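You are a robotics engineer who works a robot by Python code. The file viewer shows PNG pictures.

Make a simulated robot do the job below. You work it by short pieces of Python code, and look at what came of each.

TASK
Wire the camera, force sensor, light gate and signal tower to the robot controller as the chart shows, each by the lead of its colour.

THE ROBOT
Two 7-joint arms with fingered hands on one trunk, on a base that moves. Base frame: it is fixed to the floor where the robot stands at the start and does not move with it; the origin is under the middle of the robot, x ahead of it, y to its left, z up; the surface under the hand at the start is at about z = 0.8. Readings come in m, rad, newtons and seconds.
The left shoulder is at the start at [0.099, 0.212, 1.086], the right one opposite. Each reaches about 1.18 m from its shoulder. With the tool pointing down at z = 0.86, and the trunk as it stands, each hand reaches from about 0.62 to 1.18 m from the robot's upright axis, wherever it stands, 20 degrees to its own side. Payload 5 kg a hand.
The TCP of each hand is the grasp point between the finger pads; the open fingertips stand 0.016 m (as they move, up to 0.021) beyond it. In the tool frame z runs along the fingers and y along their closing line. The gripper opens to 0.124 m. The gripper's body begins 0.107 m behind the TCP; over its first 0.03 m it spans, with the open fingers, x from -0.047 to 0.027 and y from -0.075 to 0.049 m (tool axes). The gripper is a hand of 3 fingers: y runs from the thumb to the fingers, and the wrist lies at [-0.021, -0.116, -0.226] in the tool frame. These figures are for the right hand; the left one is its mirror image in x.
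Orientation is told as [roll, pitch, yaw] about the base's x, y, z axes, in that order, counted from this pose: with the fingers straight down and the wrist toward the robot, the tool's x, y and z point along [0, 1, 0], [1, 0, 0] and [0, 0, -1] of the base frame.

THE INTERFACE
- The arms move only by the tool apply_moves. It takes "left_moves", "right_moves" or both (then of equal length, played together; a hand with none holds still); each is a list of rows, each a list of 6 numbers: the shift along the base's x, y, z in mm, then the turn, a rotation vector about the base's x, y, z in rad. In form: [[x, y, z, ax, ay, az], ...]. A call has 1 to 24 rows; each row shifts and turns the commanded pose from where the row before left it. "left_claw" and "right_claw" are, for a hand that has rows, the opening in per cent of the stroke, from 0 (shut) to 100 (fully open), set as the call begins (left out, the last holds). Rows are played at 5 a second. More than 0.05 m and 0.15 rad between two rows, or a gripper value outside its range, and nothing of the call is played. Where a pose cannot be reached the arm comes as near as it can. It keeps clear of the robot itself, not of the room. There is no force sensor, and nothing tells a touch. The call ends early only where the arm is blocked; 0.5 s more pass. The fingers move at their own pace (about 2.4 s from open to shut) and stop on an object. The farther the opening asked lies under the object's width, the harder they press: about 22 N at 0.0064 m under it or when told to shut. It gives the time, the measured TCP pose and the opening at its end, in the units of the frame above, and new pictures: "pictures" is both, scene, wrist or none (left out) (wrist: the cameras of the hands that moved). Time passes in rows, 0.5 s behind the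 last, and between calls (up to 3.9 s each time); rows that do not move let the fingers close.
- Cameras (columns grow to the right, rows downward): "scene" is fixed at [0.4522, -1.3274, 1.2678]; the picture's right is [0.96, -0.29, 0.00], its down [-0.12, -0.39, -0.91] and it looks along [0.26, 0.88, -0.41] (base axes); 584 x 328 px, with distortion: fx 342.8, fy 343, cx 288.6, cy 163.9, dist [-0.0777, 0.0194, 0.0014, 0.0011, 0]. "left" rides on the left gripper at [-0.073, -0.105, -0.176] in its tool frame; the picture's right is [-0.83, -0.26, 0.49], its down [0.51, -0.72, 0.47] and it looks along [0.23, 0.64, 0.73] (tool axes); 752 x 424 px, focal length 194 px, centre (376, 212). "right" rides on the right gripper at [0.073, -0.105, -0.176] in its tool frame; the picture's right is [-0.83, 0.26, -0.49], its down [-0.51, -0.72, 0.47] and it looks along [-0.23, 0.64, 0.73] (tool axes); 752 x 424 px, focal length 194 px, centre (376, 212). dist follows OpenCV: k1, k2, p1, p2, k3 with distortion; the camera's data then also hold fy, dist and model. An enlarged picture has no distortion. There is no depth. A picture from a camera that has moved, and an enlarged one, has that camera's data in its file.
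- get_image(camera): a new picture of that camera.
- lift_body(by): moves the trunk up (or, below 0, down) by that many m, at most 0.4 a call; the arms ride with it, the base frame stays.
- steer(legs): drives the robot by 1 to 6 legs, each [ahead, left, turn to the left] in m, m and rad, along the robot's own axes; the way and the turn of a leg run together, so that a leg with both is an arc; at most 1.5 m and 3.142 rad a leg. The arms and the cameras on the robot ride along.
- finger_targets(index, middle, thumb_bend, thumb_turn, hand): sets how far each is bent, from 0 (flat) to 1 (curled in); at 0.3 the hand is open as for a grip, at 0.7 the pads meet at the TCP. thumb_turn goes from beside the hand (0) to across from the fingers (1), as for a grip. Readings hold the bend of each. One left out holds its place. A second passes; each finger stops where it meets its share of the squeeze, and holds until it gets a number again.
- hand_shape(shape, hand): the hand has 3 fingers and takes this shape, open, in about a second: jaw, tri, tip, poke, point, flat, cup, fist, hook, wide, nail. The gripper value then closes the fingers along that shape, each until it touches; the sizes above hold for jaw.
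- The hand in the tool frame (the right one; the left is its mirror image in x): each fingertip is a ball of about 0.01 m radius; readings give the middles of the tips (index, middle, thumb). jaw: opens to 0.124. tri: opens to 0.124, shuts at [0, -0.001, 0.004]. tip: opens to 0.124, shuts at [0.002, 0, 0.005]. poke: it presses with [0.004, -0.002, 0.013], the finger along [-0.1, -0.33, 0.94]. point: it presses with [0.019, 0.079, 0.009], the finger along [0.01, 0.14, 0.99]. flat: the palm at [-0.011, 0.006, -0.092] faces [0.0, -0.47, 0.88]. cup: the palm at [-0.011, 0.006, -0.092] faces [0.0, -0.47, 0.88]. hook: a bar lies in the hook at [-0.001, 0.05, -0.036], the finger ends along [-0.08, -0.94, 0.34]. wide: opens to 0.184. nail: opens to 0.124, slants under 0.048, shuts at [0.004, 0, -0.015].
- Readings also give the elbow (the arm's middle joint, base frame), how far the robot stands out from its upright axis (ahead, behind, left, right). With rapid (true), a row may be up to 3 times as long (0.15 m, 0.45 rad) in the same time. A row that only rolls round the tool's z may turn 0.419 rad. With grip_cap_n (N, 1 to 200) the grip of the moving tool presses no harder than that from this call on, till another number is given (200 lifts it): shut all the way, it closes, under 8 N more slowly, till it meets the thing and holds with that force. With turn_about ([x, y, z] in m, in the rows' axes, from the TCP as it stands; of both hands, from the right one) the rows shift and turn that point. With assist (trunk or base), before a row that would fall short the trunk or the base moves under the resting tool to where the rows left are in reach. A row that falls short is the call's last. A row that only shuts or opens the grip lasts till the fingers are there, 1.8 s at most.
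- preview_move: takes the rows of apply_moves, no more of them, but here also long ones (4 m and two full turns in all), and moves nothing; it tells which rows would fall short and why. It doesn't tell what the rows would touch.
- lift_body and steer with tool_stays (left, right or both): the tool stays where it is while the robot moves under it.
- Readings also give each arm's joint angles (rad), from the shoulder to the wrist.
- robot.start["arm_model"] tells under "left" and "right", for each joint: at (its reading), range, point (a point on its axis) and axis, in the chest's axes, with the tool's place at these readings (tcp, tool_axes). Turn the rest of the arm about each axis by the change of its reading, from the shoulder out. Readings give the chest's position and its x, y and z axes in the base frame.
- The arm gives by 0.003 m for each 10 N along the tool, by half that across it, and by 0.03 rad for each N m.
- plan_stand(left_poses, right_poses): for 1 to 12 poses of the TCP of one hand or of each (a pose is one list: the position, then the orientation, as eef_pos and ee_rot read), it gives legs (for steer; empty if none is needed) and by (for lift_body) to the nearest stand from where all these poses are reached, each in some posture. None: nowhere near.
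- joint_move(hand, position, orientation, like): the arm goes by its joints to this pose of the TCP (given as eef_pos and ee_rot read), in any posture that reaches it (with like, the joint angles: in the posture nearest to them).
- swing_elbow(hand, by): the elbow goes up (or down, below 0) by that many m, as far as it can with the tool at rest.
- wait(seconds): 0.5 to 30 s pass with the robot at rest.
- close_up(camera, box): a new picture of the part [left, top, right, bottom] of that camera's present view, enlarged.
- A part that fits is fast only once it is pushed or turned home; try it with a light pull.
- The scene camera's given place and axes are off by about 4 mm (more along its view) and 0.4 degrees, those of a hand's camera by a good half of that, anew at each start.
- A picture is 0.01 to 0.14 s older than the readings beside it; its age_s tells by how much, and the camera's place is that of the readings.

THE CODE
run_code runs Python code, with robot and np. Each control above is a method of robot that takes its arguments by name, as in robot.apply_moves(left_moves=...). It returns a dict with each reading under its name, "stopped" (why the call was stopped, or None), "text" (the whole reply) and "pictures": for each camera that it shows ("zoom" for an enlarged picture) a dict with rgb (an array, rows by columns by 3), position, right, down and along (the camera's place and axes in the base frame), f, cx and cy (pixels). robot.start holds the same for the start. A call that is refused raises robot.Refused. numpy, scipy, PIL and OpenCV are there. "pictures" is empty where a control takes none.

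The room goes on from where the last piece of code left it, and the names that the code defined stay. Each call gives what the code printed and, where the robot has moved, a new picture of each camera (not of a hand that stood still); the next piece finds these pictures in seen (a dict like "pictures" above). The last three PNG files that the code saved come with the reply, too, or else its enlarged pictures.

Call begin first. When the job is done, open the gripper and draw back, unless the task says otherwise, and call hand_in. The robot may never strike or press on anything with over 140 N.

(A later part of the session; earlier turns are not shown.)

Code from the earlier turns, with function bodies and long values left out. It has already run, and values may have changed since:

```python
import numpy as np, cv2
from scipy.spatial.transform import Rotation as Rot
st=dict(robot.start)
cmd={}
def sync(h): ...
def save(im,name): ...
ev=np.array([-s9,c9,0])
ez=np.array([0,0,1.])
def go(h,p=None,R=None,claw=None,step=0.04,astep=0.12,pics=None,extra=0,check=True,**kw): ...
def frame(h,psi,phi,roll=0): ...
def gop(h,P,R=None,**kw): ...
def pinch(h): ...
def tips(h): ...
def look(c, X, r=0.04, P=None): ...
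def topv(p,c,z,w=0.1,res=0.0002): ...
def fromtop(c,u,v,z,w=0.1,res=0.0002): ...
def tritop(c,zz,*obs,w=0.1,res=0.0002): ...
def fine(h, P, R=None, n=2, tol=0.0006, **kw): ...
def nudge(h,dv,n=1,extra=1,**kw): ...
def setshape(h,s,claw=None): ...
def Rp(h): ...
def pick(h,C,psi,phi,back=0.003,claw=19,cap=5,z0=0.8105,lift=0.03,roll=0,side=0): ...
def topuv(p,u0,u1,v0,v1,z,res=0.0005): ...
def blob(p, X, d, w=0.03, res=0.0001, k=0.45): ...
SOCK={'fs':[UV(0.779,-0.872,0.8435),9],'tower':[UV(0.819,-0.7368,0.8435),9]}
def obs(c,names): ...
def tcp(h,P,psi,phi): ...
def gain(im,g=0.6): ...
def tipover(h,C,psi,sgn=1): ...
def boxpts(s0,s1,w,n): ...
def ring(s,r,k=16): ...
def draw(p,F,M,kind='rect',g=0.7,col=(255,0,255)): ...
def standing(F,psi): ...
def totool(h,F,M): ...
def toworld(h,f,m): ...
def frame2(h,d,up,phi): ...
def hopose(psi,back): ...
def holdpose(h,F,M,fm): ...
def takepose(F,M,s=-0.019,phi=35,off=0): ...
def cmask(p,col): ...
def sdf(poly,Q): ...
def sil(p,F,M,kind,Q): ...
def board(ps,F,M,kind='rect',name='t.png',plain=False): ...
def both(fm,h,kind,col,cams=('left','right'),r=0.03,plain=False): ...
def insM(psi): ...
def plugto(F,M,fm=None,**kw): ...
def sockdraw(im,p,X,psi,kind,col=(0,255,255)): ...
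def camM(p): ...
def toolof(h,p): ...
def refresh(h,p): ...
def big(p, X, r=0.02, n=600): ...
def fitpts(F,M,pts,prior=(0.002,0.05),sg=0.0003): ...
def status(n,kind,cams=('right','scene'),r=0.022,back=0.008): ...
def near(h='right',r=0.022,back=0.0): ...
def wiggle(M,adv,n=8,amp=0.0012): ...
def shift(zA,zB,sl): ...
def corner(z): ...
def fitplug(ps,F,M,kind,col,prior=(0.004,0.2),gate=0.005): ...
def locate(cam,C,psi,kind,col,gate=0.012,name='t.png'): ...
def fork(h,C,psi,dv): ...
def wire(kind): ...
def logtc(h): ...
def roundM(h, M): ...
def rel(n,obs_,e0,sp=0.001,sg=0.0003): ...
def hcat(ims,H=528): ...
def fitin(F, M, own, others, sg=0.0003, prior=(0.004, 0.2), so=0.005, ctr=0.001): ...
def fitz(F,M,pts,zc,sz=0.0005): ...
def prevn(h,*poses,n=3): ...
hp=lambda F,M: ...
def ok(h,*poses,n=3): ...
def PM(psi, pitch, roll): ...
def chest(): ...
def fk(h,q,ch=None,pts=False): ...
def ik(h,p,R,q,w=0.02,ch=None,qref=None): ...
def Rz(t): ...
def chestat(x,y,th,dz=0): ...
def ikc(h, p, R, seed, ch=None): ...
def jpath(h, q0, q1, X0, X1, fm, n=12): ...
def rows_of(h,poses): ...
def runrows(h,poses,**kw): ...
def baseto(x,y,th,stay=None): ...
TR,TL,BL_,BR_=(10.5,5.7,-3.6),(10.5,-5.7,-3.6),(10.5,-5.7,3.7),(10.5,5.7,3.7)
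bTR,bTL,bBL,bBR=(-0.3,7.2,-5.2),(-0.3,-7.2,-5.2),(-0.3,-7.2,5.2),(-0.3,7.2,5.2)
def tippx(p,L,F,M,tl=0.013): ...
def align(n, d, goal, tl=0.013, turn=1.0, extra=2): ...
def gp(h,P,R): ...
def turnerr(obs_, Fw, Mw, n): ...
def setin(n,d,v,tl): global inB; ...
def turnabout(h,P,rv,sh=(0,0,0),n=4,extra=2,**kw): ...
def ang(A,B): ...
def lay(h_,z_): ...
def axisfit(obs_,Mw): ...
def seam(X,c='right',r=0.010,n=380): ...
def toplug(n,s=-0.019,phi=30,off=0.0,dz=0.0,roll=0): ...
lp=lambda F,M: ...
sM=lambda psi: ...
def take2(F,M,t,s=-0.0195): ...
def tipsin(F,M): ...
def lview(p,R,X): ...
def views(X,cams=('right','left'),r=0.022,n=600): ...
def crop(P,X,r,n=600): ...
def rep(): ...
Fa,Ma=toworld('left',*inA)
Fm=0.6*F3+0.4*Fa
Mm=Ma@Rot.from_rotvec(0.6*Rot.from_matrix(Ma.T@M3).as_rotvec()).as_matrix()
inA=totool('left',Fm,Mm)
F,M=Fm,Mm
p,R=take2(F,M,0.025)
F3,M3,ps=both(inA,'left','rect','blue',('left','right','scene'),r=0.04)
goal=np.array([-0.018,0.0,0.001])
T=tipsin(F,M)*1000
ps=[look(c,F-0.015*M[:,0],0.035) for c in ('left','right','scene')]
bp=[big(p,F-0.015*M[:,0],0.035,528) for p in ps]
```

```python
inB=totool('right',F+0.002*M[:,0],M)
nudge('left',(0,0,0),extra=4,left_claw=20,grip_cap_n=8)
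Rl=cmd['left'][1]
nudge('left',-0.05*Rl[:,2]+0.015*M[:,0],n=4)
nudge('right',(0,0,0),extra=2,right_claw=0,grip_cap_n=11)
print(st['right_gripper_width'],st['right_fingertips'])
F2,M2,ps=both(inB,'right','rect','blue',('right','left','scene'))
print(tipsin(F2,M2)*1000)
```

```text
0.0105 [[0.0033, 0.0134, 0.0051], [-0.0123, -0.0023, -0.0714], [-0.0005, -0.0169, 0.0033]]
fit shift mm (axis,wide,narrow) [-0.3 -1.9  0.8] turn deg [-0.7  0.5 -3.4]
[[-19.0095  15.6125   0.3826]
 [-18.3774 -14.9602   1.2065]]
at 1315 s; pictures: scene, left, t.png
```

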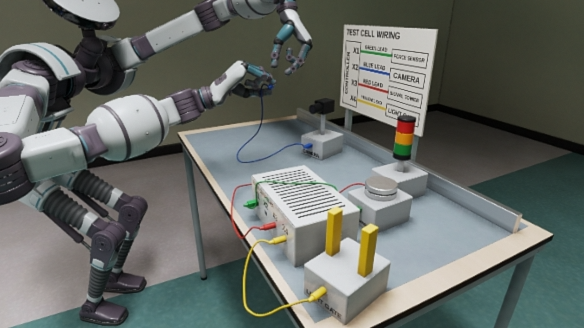

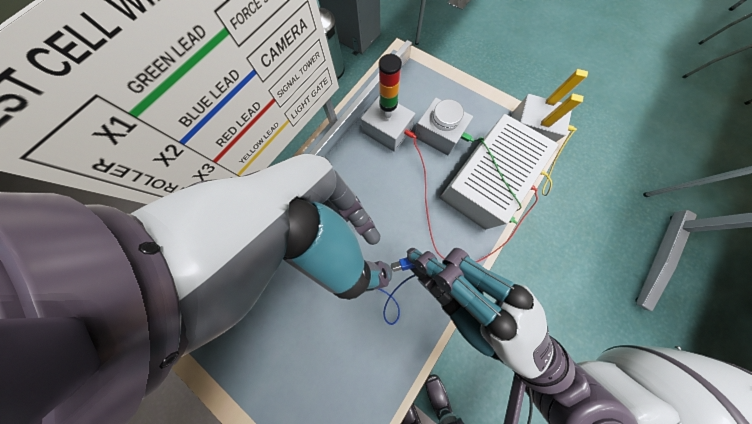

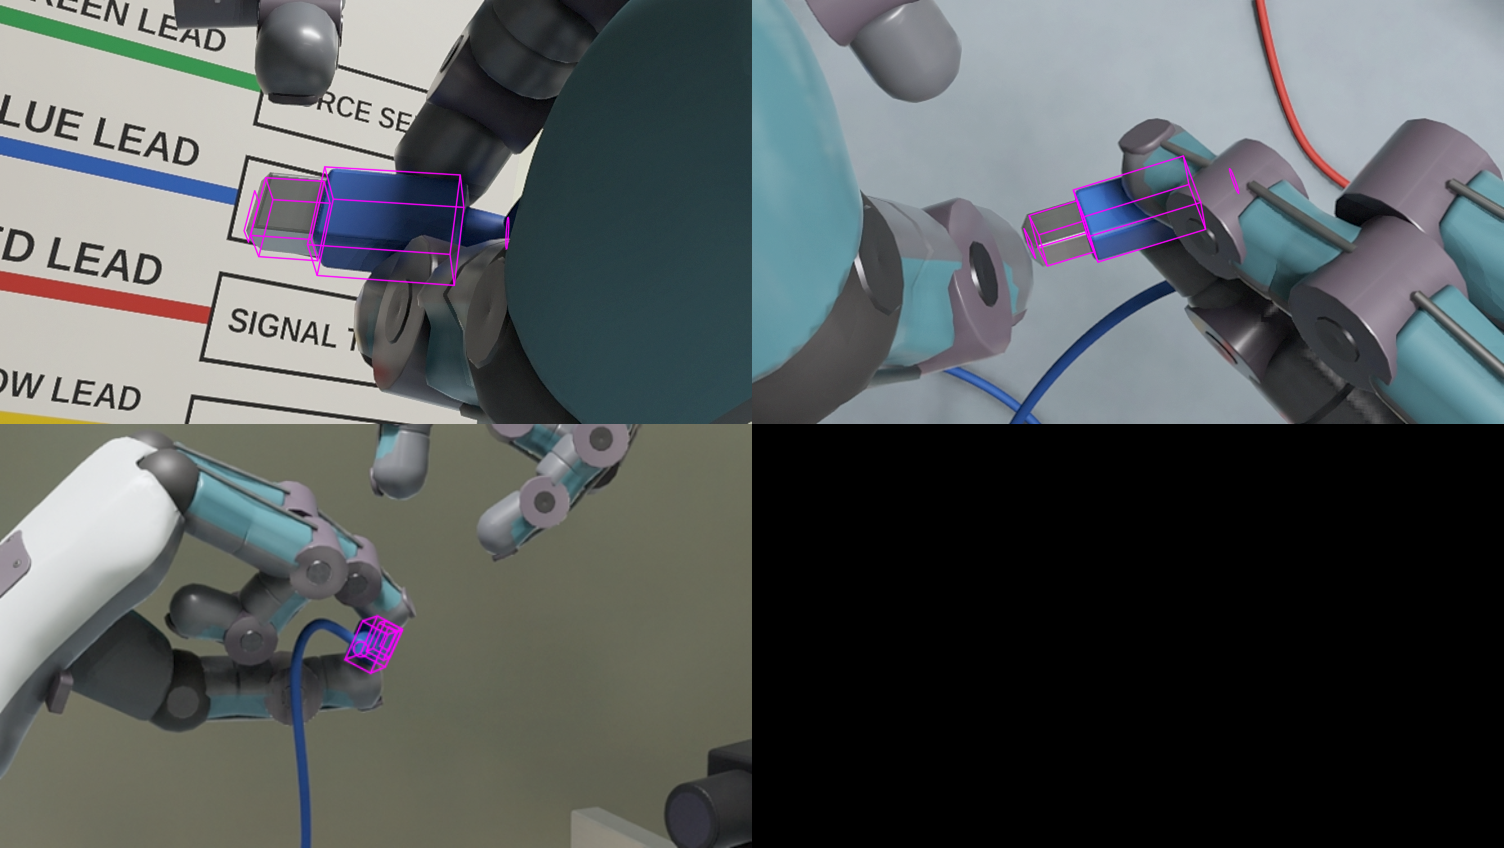

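```python
inB=totool('right',F2,M2)
sync('left');p0,Ra=cmd['left']
w1=(p0+np.array([0.01,0.10,0.02]),Ra);w2=(np.array([0.70,-0.06,1.10]),frame('left',-140,25))
print(ok('left',w1,w2));go('left',*w1);go('left',*w2);print(np.round(st['left_joint angles'],2))
sync('right')
Xs,psi=SOCK['X2'];Mi=insM(psi);a=Mi[:,0]
w=hp((0.68,-0.42,1.02),PM(25,0,20));print(ok('right',w))
go('right',*w,astep=0.1);print(np.round(st['right_joint angles'],2),st['right_fingertips'])
r=baseto(-0.08,-0.03,-0.12,'right');print(np.round(st['right_joint angles'],2),st['right_elbow'],st['right_fingertips'])
```

```text
(True, 'every row is in reach')
  track err mm [2.7 0.9 1.8] deg [0. 0. 0.]
[ 2.58  0.96 -1.62  1.88  1.84 -0.95  0.66]
(True, 'every row is in reach')
[ 1.92  0.99 -1.13  2.16  0.38 -1.62  1.98] [[0.0033, 0.0134, 0.0051], [-0.0123, -0.0023, -0.0714], [-0.0005, -0.0169, 0.0033]]
None [-0.0787, -0.0322, -0.12]
[ 1.93  1.   -1.13  2.22  0.35 -1.88  2.09] [0.2262, -0.6697, 1.0292] [[0.0033, 0.0134, 0.0051], [-0.0123, -0.0023, -0.0714], [-0.0005, -0.0169, 0.0033]]
at 1325 s; pictures: scene, right, left
```

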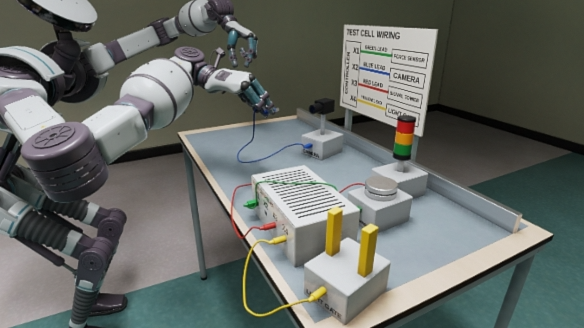

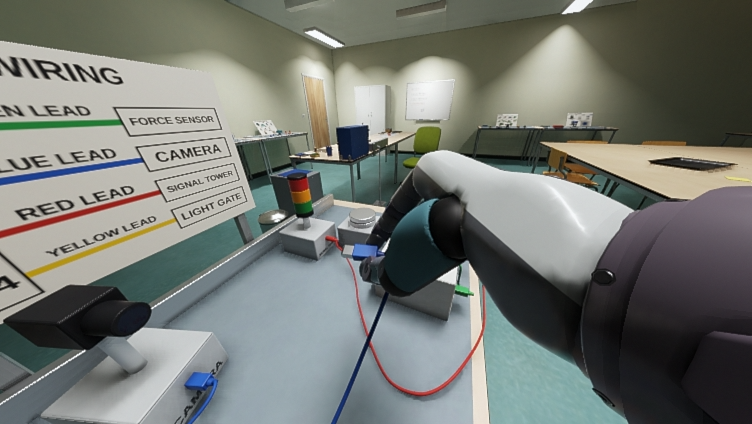

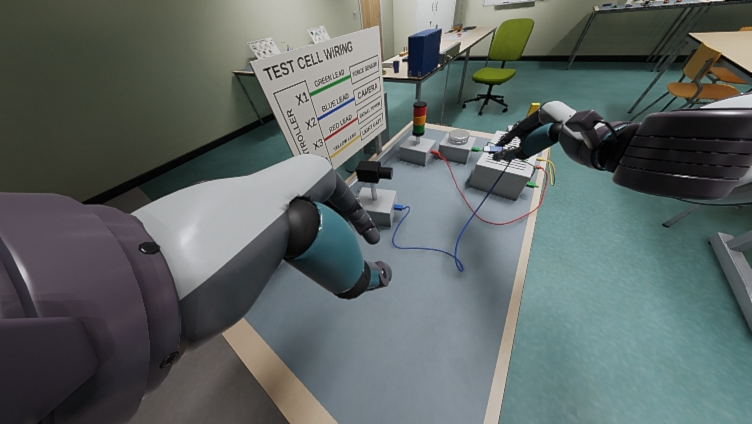

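```python
sync('left');gop('left',(0.55,-0.18,1.04),frame('left',-130,25))
sync('right')
W=[hp((0.58,-0.53,1.0),PM(12,0,5)),hp((0.535,-0.64,0.95),Mi),hp(Xs-0.05*a+0.03*ez,Mi),hp(Xs,Mi)]
print(ok('right',*W))
qq=np.array(st['right_joint angles'])
for w in W:
    qq,er,mg=ikc('right',*w,qq);PP=fk('right',qq,pts=True)[2];print(qq.round(2),round(er,3),round(mg,2),PP[3].round(3),PP[5].round(3))
r=go('right',*W[0],step=0.025,pics='both',extra=1);print(np.round(st['right_joint angles'],2),st['right_fingertips'])
z=look('left',np.array([0.66,-0.38,0.84]),0.22);z2=look('scene',np.array([0.62,-0.5,0.86]),0.22)
save(z['rgb'],'t.png');save(z2['rgb'],'t2.png')
```

```text
track err mm [-1.2  3.  -1.6] deg [-0.1  0.2 -0.1]
(True, 'every row is in reach')
[ 2.33  1.33 -1.53  2.29  0.77 -1.79  2.4 ] 0.001 0.22 [ 0.09  -0.721  1.11 ] [ 0.404 -0.413  1.162]
[ 2.27  1.57 -1.55  2.24  0.77 -1.56  2.32] 0.001 0.27 [-0.024 -0.731  1.092] [ 0.369 -0.527  1.125]
[ 2.18  1.57 -1.64  2.19  0.66 -1.42  2.39] 0.001 0.33 [-0.024 -0.731  1.085] [ 0.379 -0.55   1.049]
[ 1.76  1.45 -1.25  2.09  0.6  -1.43  2.4 ] 0.001 0.43 [ 0.028 -0.729  1.059] [ 0.428 -0.543  1.019]
[ 1.8   1.28 -0.94  2.3   0.68 -1.89  2.28] [[0.0033, 0.0134, 0.0051], [-0.0123, -0.0023, -0.0714], [-0.0005, -0.0169, 0.0033]]
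at 1329 s; pictures: scene, right, left, t.png, t2.png
```

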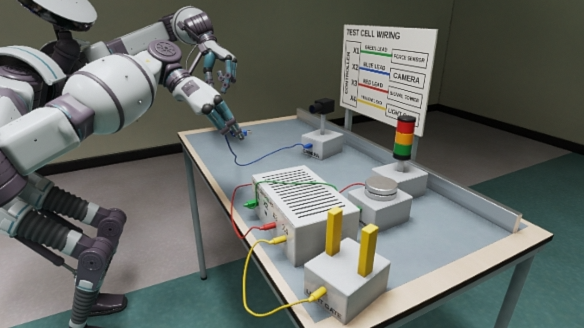

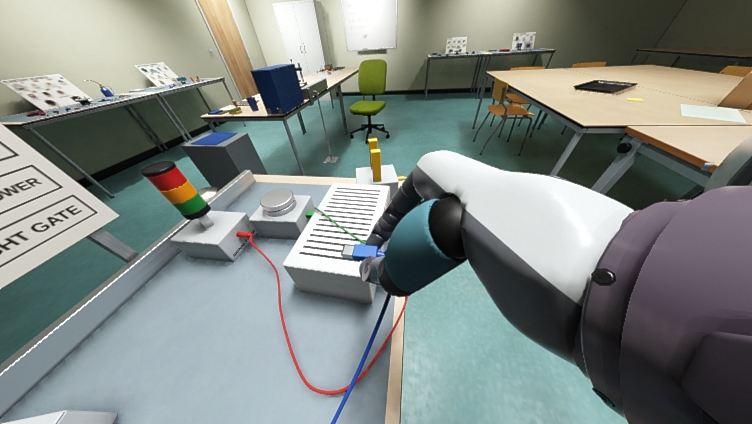

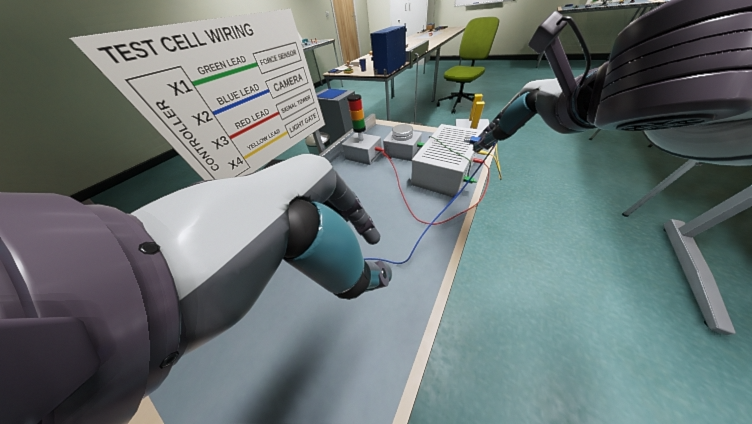

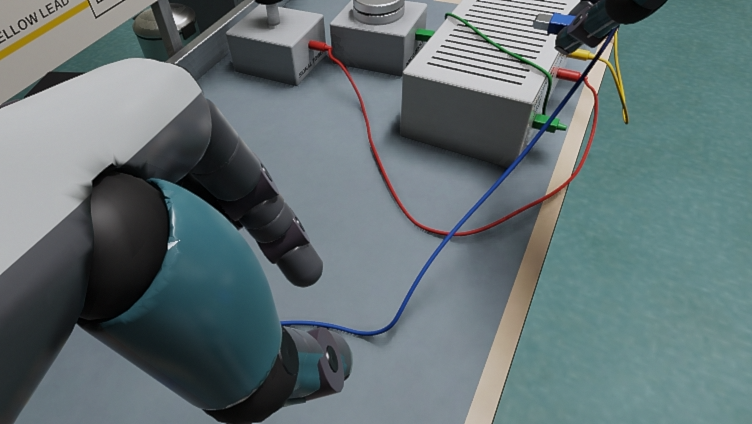

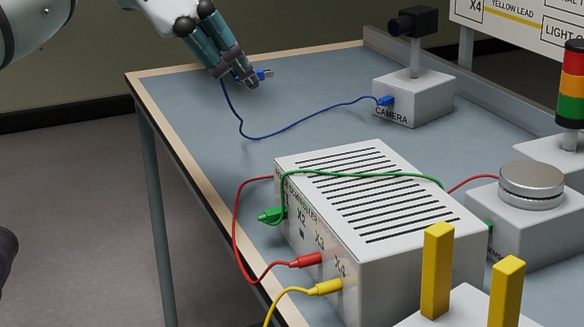

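```python
go('right',*W[1],step=0.025);go('right',*hp(Xs-0.05*a+0.035*ez,Mi),step=0.02)
r=plugto(Xs-0.032*a,Mi,step=0.012,extra=1,pics='both');print(np.round(st['right_joint angles'],2),st['right_fingertips'])
ps,bp,e=status('X2','rect',('right','left','scene'),r=0.03,back=0.012)
```

```text
track err mm [-2.   2.1  1. ] deg [ 0.1 -0.1  0.2]
[ 1.5   1.51 -1.02  2.15  0.6  -1.41  2.42] [[0.0033, 0.0134, 0.0051], [-0.0123, -0.0023, -0.0714], [-0.0005, -0.0169, 0.0033]]
tip-socket mm (along,right,down) [-20.1  -4.1  -0.6] turn deg [-0.1  0.1 -0. ] w 0.0106
at 1334 s; pictures: scene, right, t.png
```

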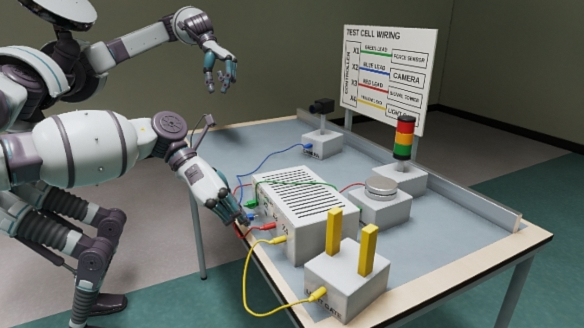

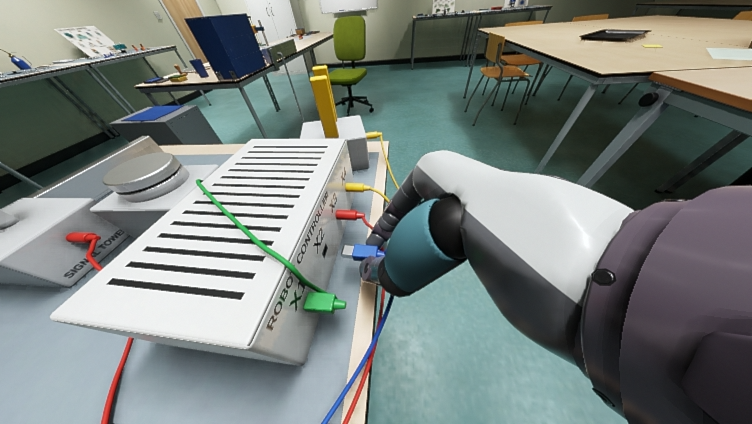

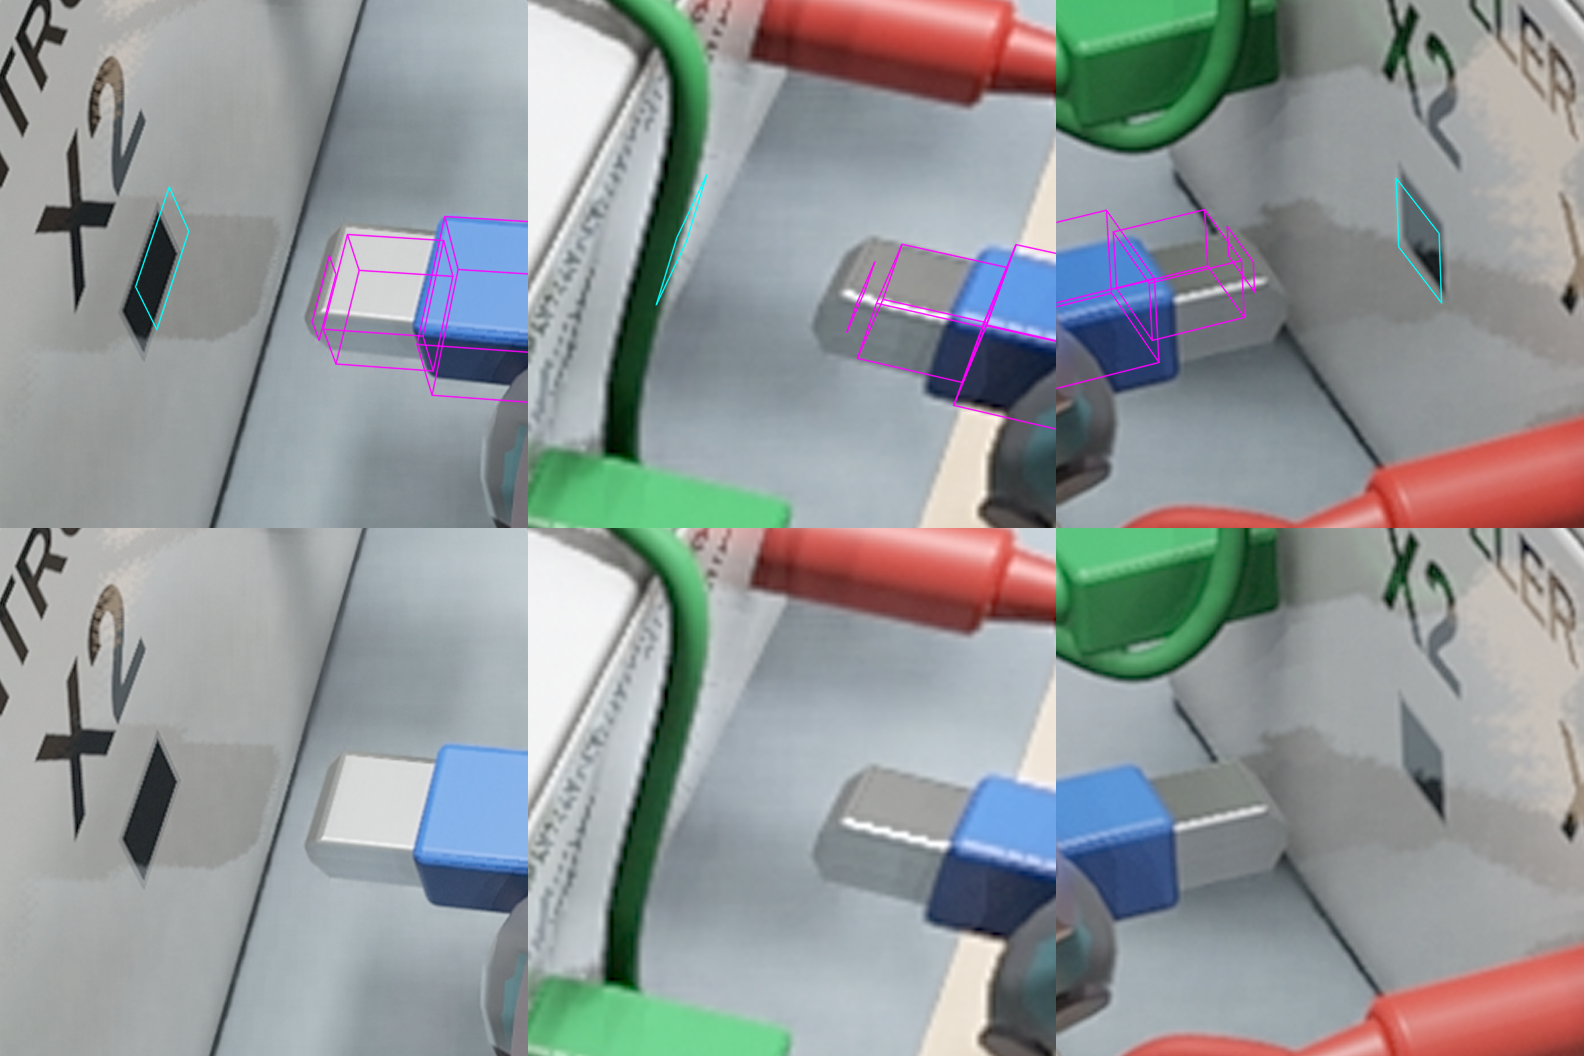

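```python
Fw,Mw=toworld('right',*inB)
L0=[(345,227,TR),(322,313,TL),(328,349,BL_),(441,218,bTR),(415,327,bTL),(430,374,bBL)]
L1=[(345,238,TR),(315,292,TL),(299,350,BL_),(455,248,bTR),(425,320,bTL),(399,392,bBL)]
L2=[(176,233,TL),(212,279,TR),(214,338,BR_),(81,238,bTL),(117,300,bTR),(123,376,bBR)]
F3,M3=fitin(Fw,Mw,(bp[0],L0),[(bp[1],L1),(bp[2],L2)])
print('turn',np.degrees(Rot.from_matrix(Mi.T@M3).as_rotvec()).round(1))
t0=tippx(bp[0],L0[:3],F3,M3);t2=tippx(bp[2],L2[:3],F3,M3);print(t0,t2)
e=(F3+0.013*M3[:,0]-Xs)@Mi;print(e*1000)
d=rel('X2',[(bp[0],(150,280),t0),(bp[2],(367.3,231),t2)],e,sp=0.004)
inB=totool('right',F3,M3)
align('X2',d,(-6,0,0));print(st['right_fingertips'])
ps,bp,e=status('X2','rect',('right','left','scene'))
```

```text
shift [1.  1.2 0.1] turn [0.3 1.  1. ] sd [0.4 0.7 1.2] [1.2 0.9 0.7] offs [-3.   0.2  1.9  1.9] rms 0.63
tips [[-19.8, 14.7, -0.1], [-19.7, -15.8, 0.9]]
turn [0.3 1.1 0.9]
[315.9336 284.7078] [216.4173 278.3892]
[-19.0429  -2.6388  -0.726 ]
pictures only [-19.    1.2   0.6] with model [-19.    1.2   0.6]
[[0.0033, 0.0134, 0.0051], [-0.0123, -0.0023, -0.0714], [-0.0005, -0.0169, 0.0033]]
tip-socket mm (along,right,down) [-5.  -2.  -1.1] turn deg [-0.2 -0.2 -0.2] w 0.0106
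at 1335 s; pictures: scene, right, t.png
```

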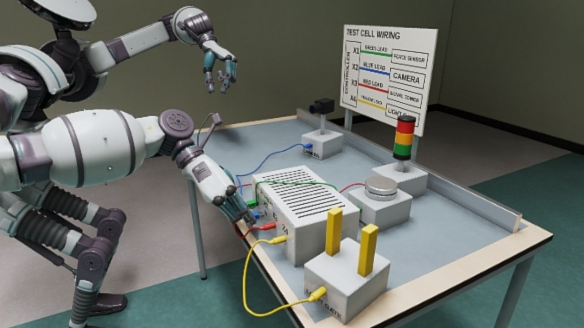

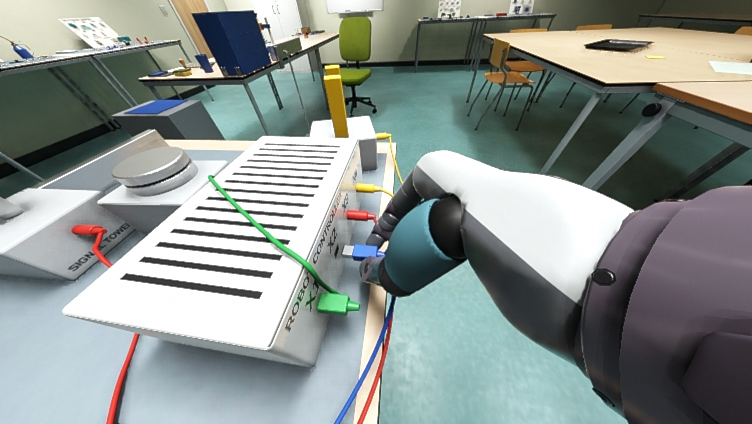

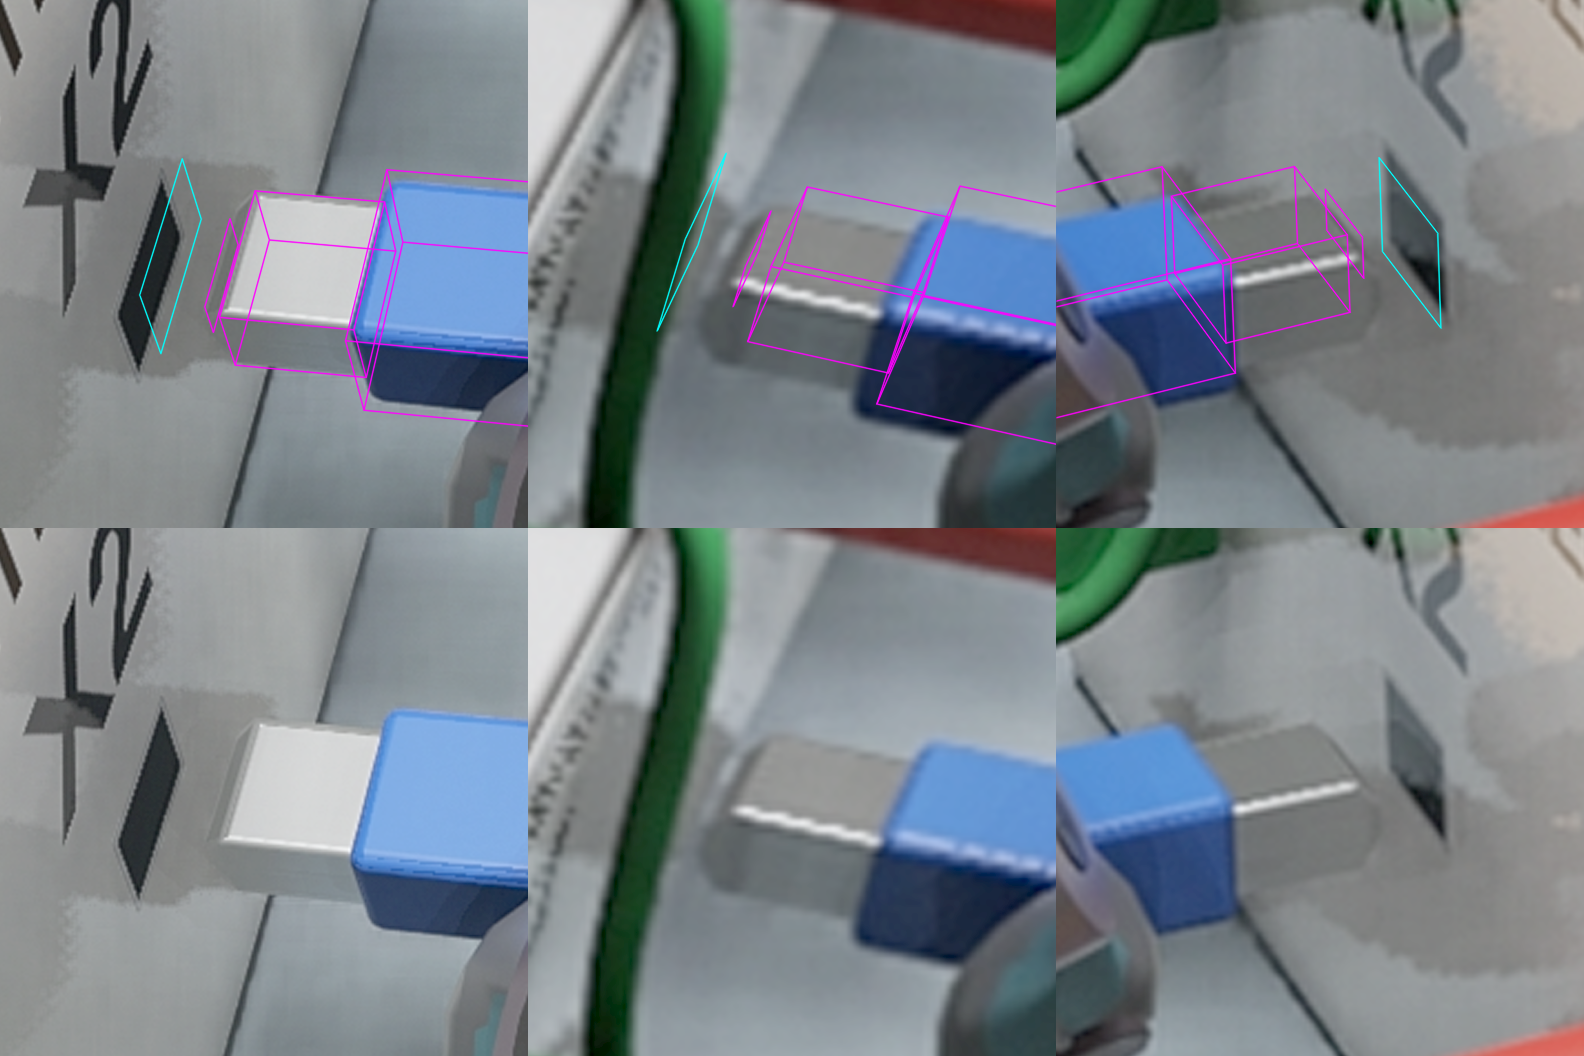

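```python
Fw,Mw=toworld('right',*inB)
t0=tippx(bp[0],[(257,196,TR),(223,311,TL),(235,362,BL_)],Fw,Mw);t2=tippx(bp[2],[(262,196,TL),(301,257,TR),(304,336,BR_)],Fw,Mw);print(t0,t2)
d=rel('X2',[(bp[0],(149.5,275.8),t0),(bp[2],(359,230.8),t2)],e,sp=0.004)
align('X2',d,(-2,0,0),turn=0);print(st['right_fingertips'])
ps,bp,e=status('X2','rect',('right','scene'))
```

```text
[217.0164 273.9151] [308.9129 257.1522]
pictures only [-5.2  1.2  0.6] with model [-5.2  1.2  0.6]
[[0.0033, 0.0134, 0.0051], [-0.0123, -0.0023, -0.0714], [-0.0005, -0.0169, 0.0033]]
tip-socket mm (along,right,down) [-2.5 -2.4 -1. ] turn deg [-0.1 -0.3 -0.1] w 0.0106
at 1336 s; pictures: scene, right, t.png
```

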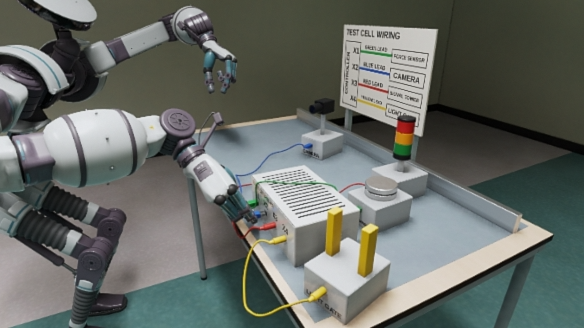

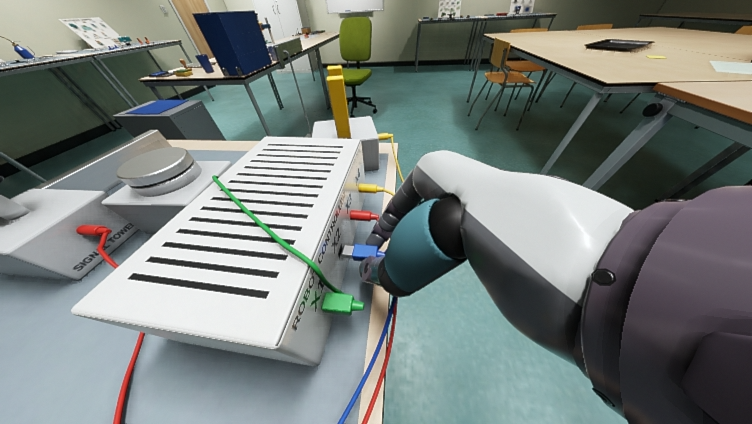

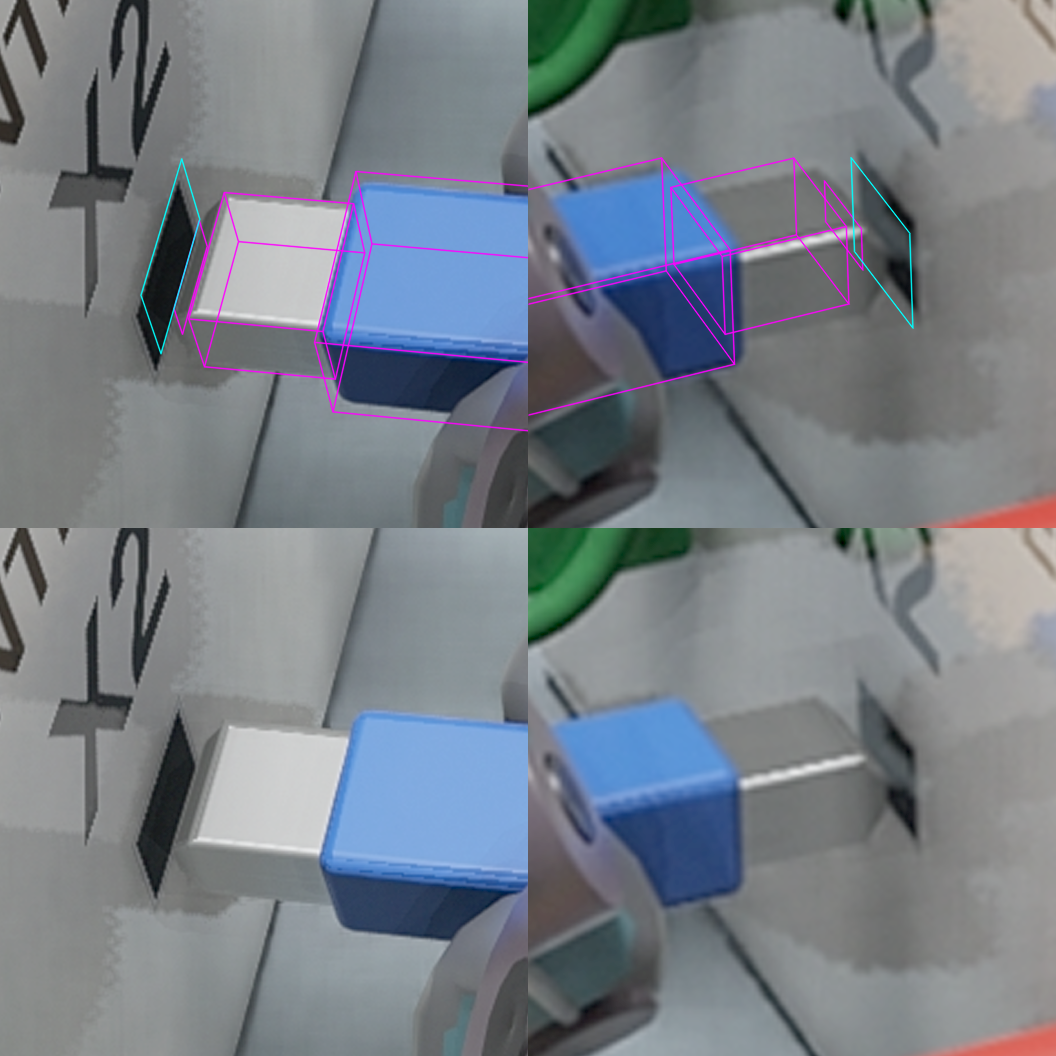

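```python
nudge('right',0.002*a,n=1,extra=0)
wiggle(Mi,0.0065,n=8,amp=0.0005);rep()
bp=views(Xs-0.008*a,('right','scene'))
```

```text
tips [[-27.9, 12.7, -1.1], [-27.8, -17.9, 0.0]] lag [ 1.8  1.1 -0.5]
at 1338 s; pictures: scene, right, t.png
```

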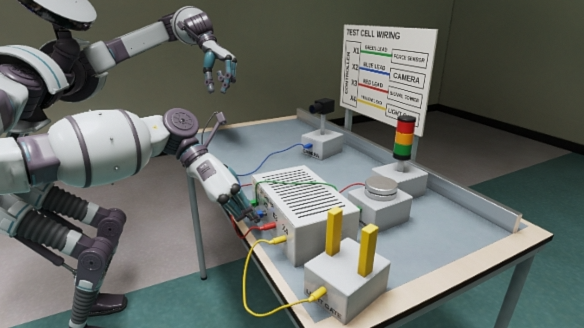

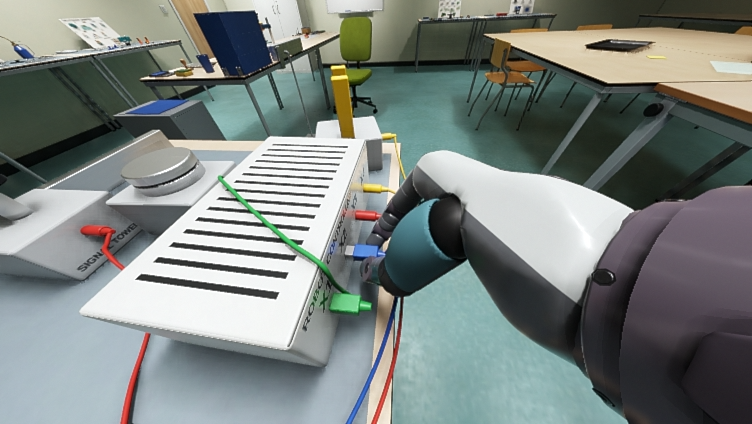

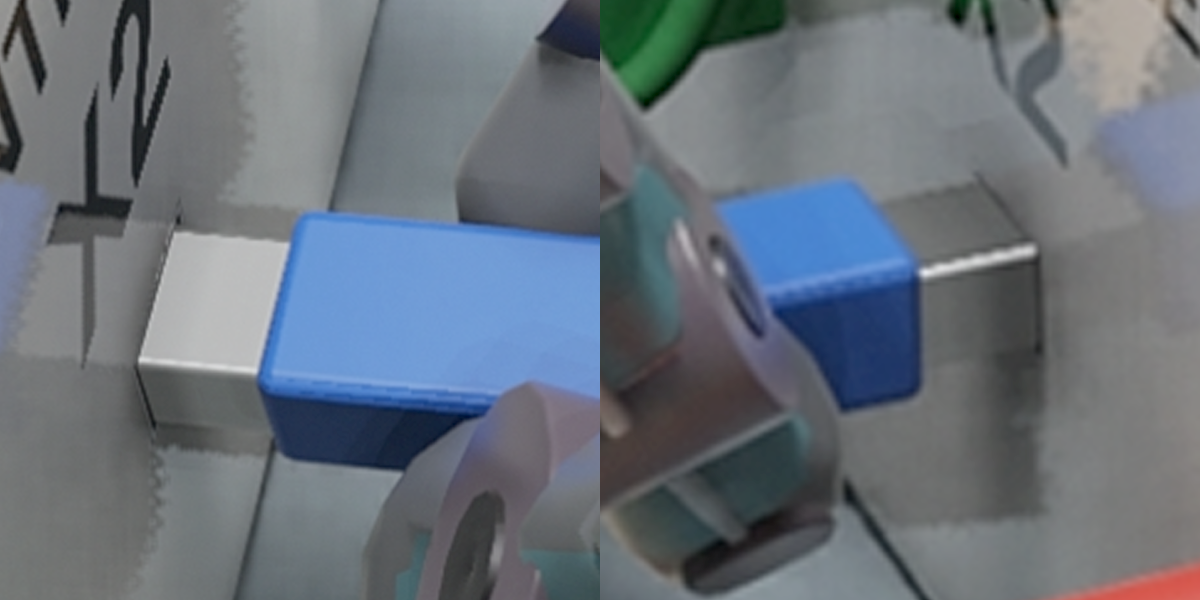

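```python
wiggle(Mi,0.003,n=8,amp=0.0006);rep()
nudge('right',(0,0,0),extra=2,right_claw=0,grip_cap_n=22);rep()
wiggle(Mi,0.004,n=12,amp=0.0009);rep()
wiggle(Mi,0.003,n=12,amp=0.001);rep()
bp=views(Xs-0.008*a,('right','scene'))
```

```text
tips [[-24.7, 11.4, -1.1], [-25.0, -18.1, 0.4]] lag [ 1.7  2.3 -0.5]
tips [[-22.9, 11.4, -2.2], [-24.5, -17.9, 0.5]] lag [-0.6  1.2  0.4]
tips [[-21.8, 10.7, -2.6], [-22.7, -18.6, -1.7]] lag [2.4 1.9 0.8]
tips [[-19.8, 10.5, -2.5], [-20.7, -18.8, -1.6]] lag [3.4 2.1 0.7]
at 1347 s; pictures: scene, right, t.png
```

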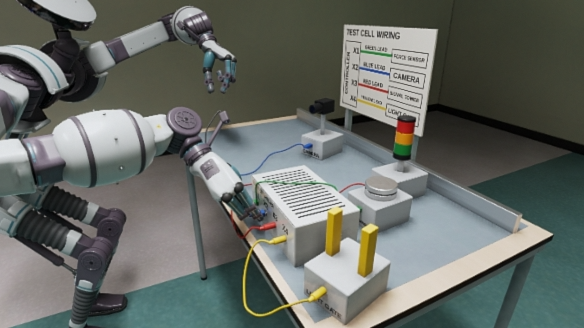

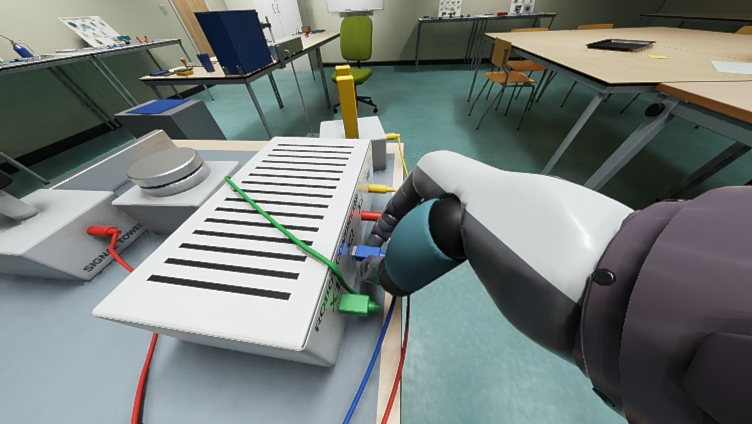

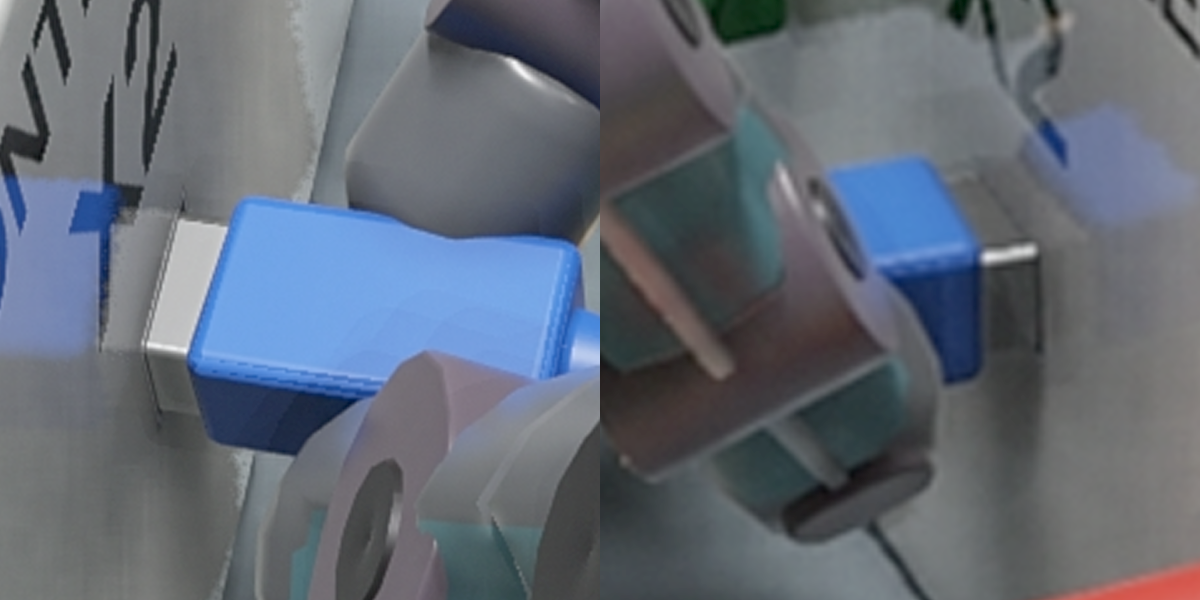

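```python
nudge('right',0.0008*Mi[:,1]-0.0006*ez,extra=0,right_claw=0,grip_cap_n=25)
wiggle(Mi,0.003,n=12,amp=0.001);rep()
wiggle(Mi,0.002,n=12,amp=0.001);rep()
bp=views(Xs-0.008*a,('right','scene'))
```

```text
tips [[-16.6, 10.6, -2.8], [-17.5, -18.7, -1.9]] lag [3.1 2.8 1.6]
tips [[-15.7, 12.1, -1.4], [-16.6, -17.2, -0.5]] lag [4.3 1.3 0.2]
at 1354 s; pictures: scene, right, t.png
```

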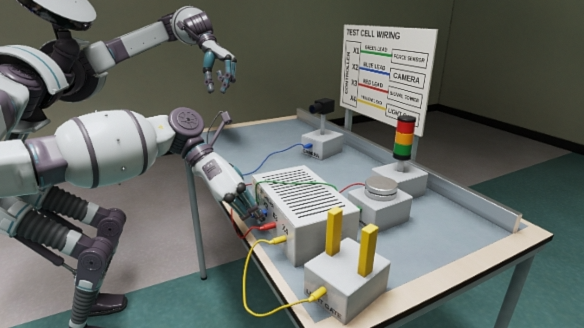

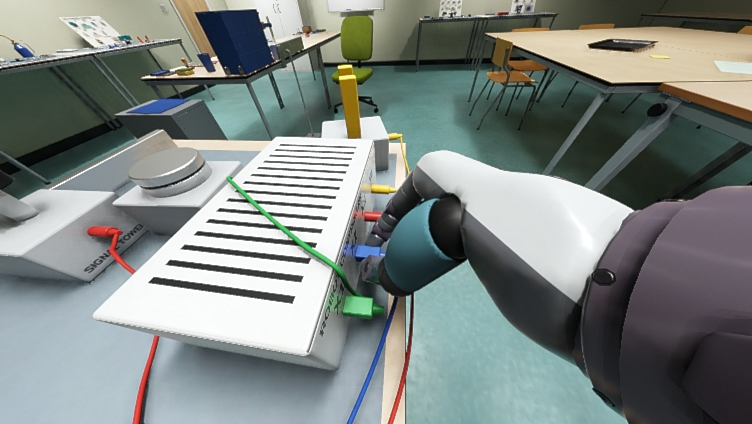

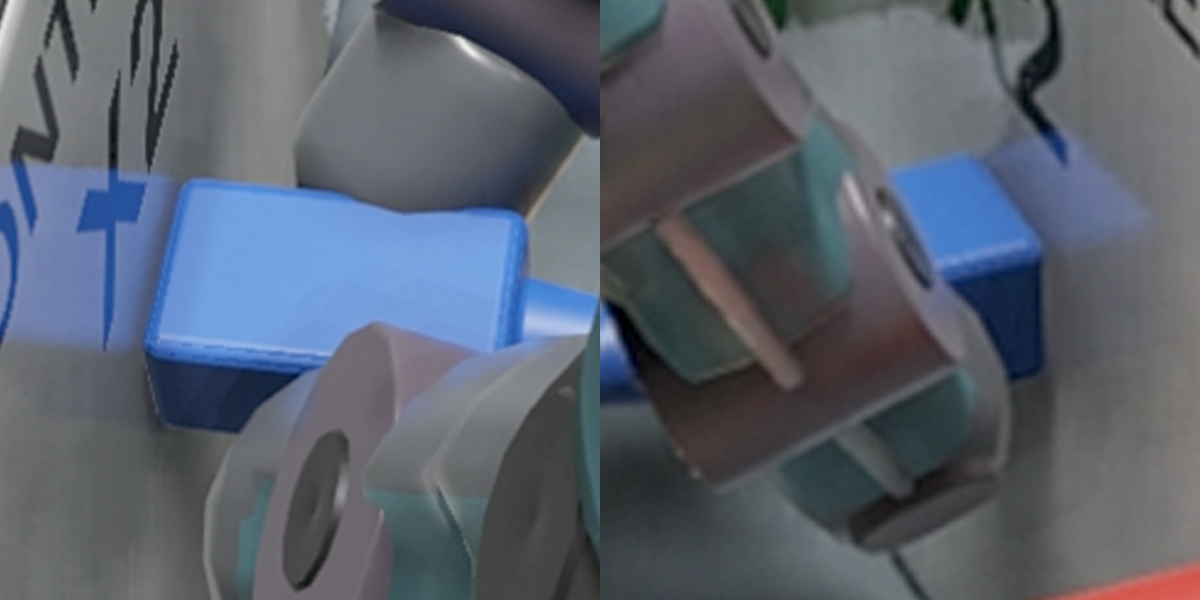

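```python
s0=[seam(Xs,c) for c in ('right','scene')]
wiggle(Mi,0.0025,n=12,amp=0.0008);rep()
s1=[seam(Xs,c) for c in ('right','scene')]
nudge('right',-0.003*a,extra=0)
nudge('right',(0,0,0),extra=4,right_claw=17);rep()
nudge('right',-0.008*a,extra=1);rep()
s2=[seam(Xs,c) for c in ('right','scene')]
save(np.hstack([np.vstack(s0),np.vstack(s1),np.vstack(s2)]),'t.png')
z=look('left',Xs-0.04*a,0.08);save(gain(z['rgb'],0.7),'t2.png')
```

```text
tips [[-15.5, 13.0, -2.7], [-16.5, -16.3, -1.8]] lag [6.6 0.4 1.5]
tips [[-14.2, 19.4, -1.1], [-10.6, -21.4, -0.1]] lag [0.7 0.9 0.7]
tips [[-22.5, 21.3, -0.2], [-18.9, -19.5, 0.8]] lag [ 1.  -1.  -0.2]
at 1360 s; pictures: scene, right, t.png, t2.png
```

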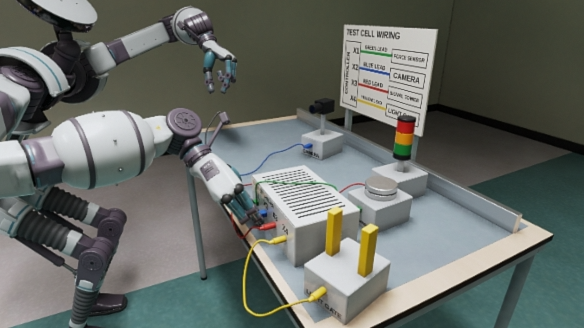

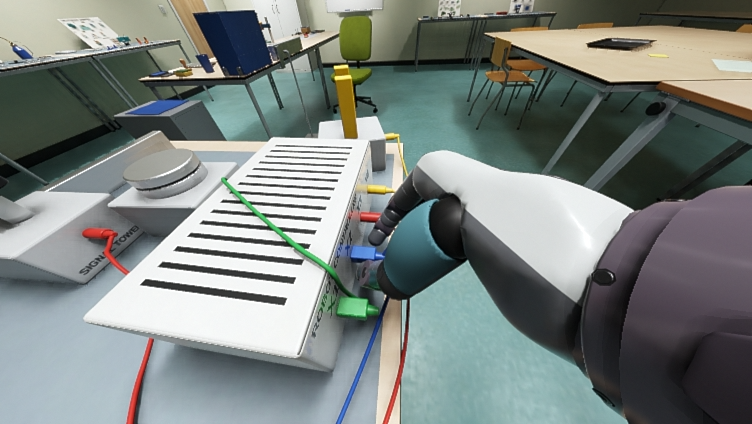

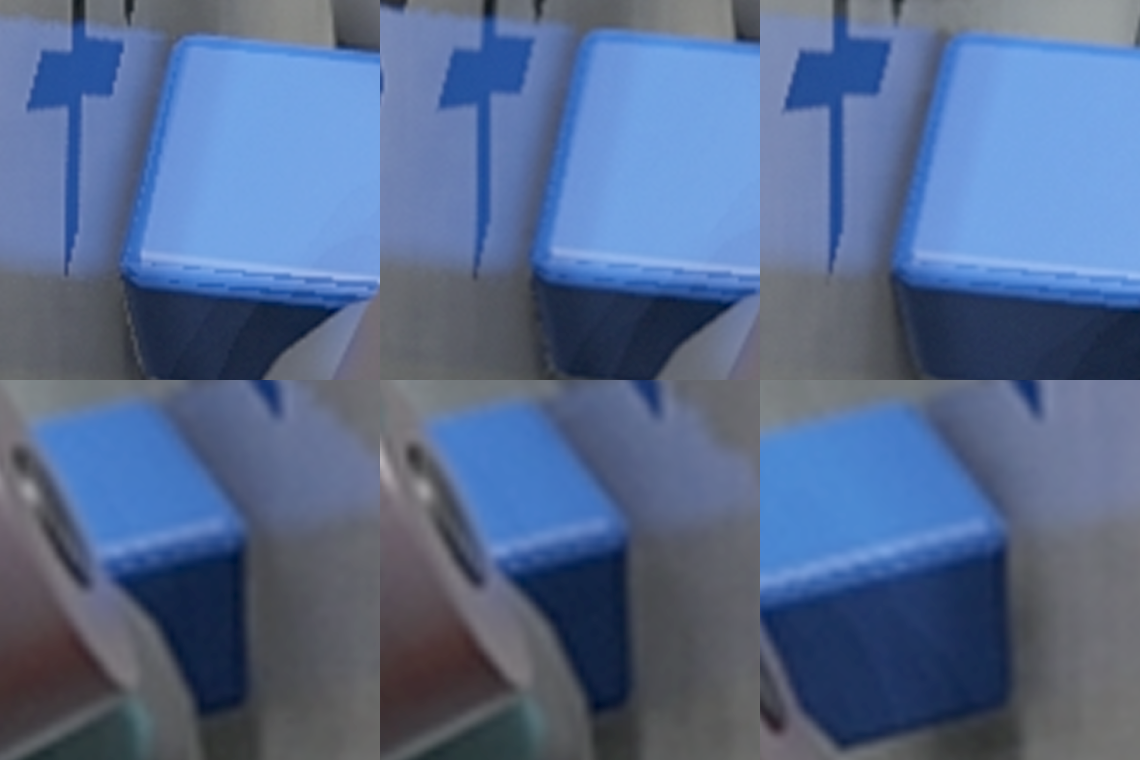

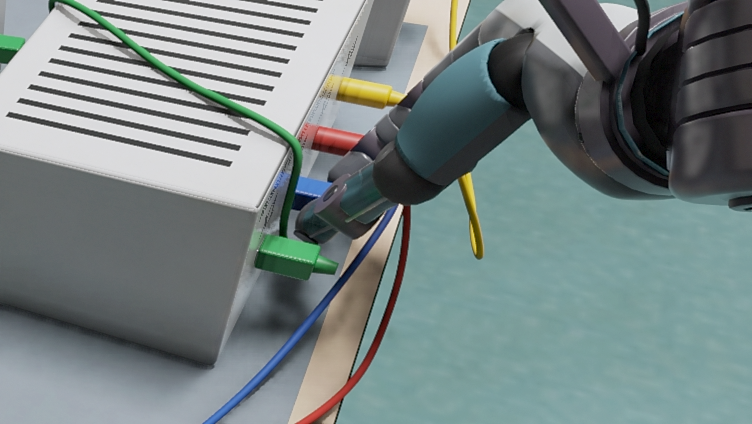

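```python
sync('right');Rr=cmd['right'][1]
nudge('right',0.025*ez-0.008*a,n=3,extra=0)
nudge('right',-0.06*Rr[:,2],n=3,extra=1)
z=look('left',Xs-0.03*a,0.10);save(gain(z['rgb'],0.7),'t2.png')
z=look('scene',Xs-0.02*a-0.03*ev,0.11);save(gain(z['rgb'],0.7),'t1.png')
print({k:(np.round(v[0],4).tolist(),v[1]) for k,v in SOCK.items()})
```

```text
{'fs': ([0.9002, -0.7438, 0.8447], 9.2), 'tower': ([0.9235, -0.6001, 0.8442], 9.7), 'X1': ([0.5869, -0.6025, 0.8445], 8.53), 'X2': ([0.5949, -0.6559, 0.8445], 8.53), 'X3': ([0.6029, -0.7093, 0.8445], 8.53), 'X4': ([0.6109, -0.7627, 0.8445], 8.53), 'LG': ([0.6324, -0.917, 0.8443], 24.0), 'CAM': ([0.8456, -0.271, 0.8446], 28.4)}
at 1362 s; pictures: scene, right, t2.png, t1.png
```

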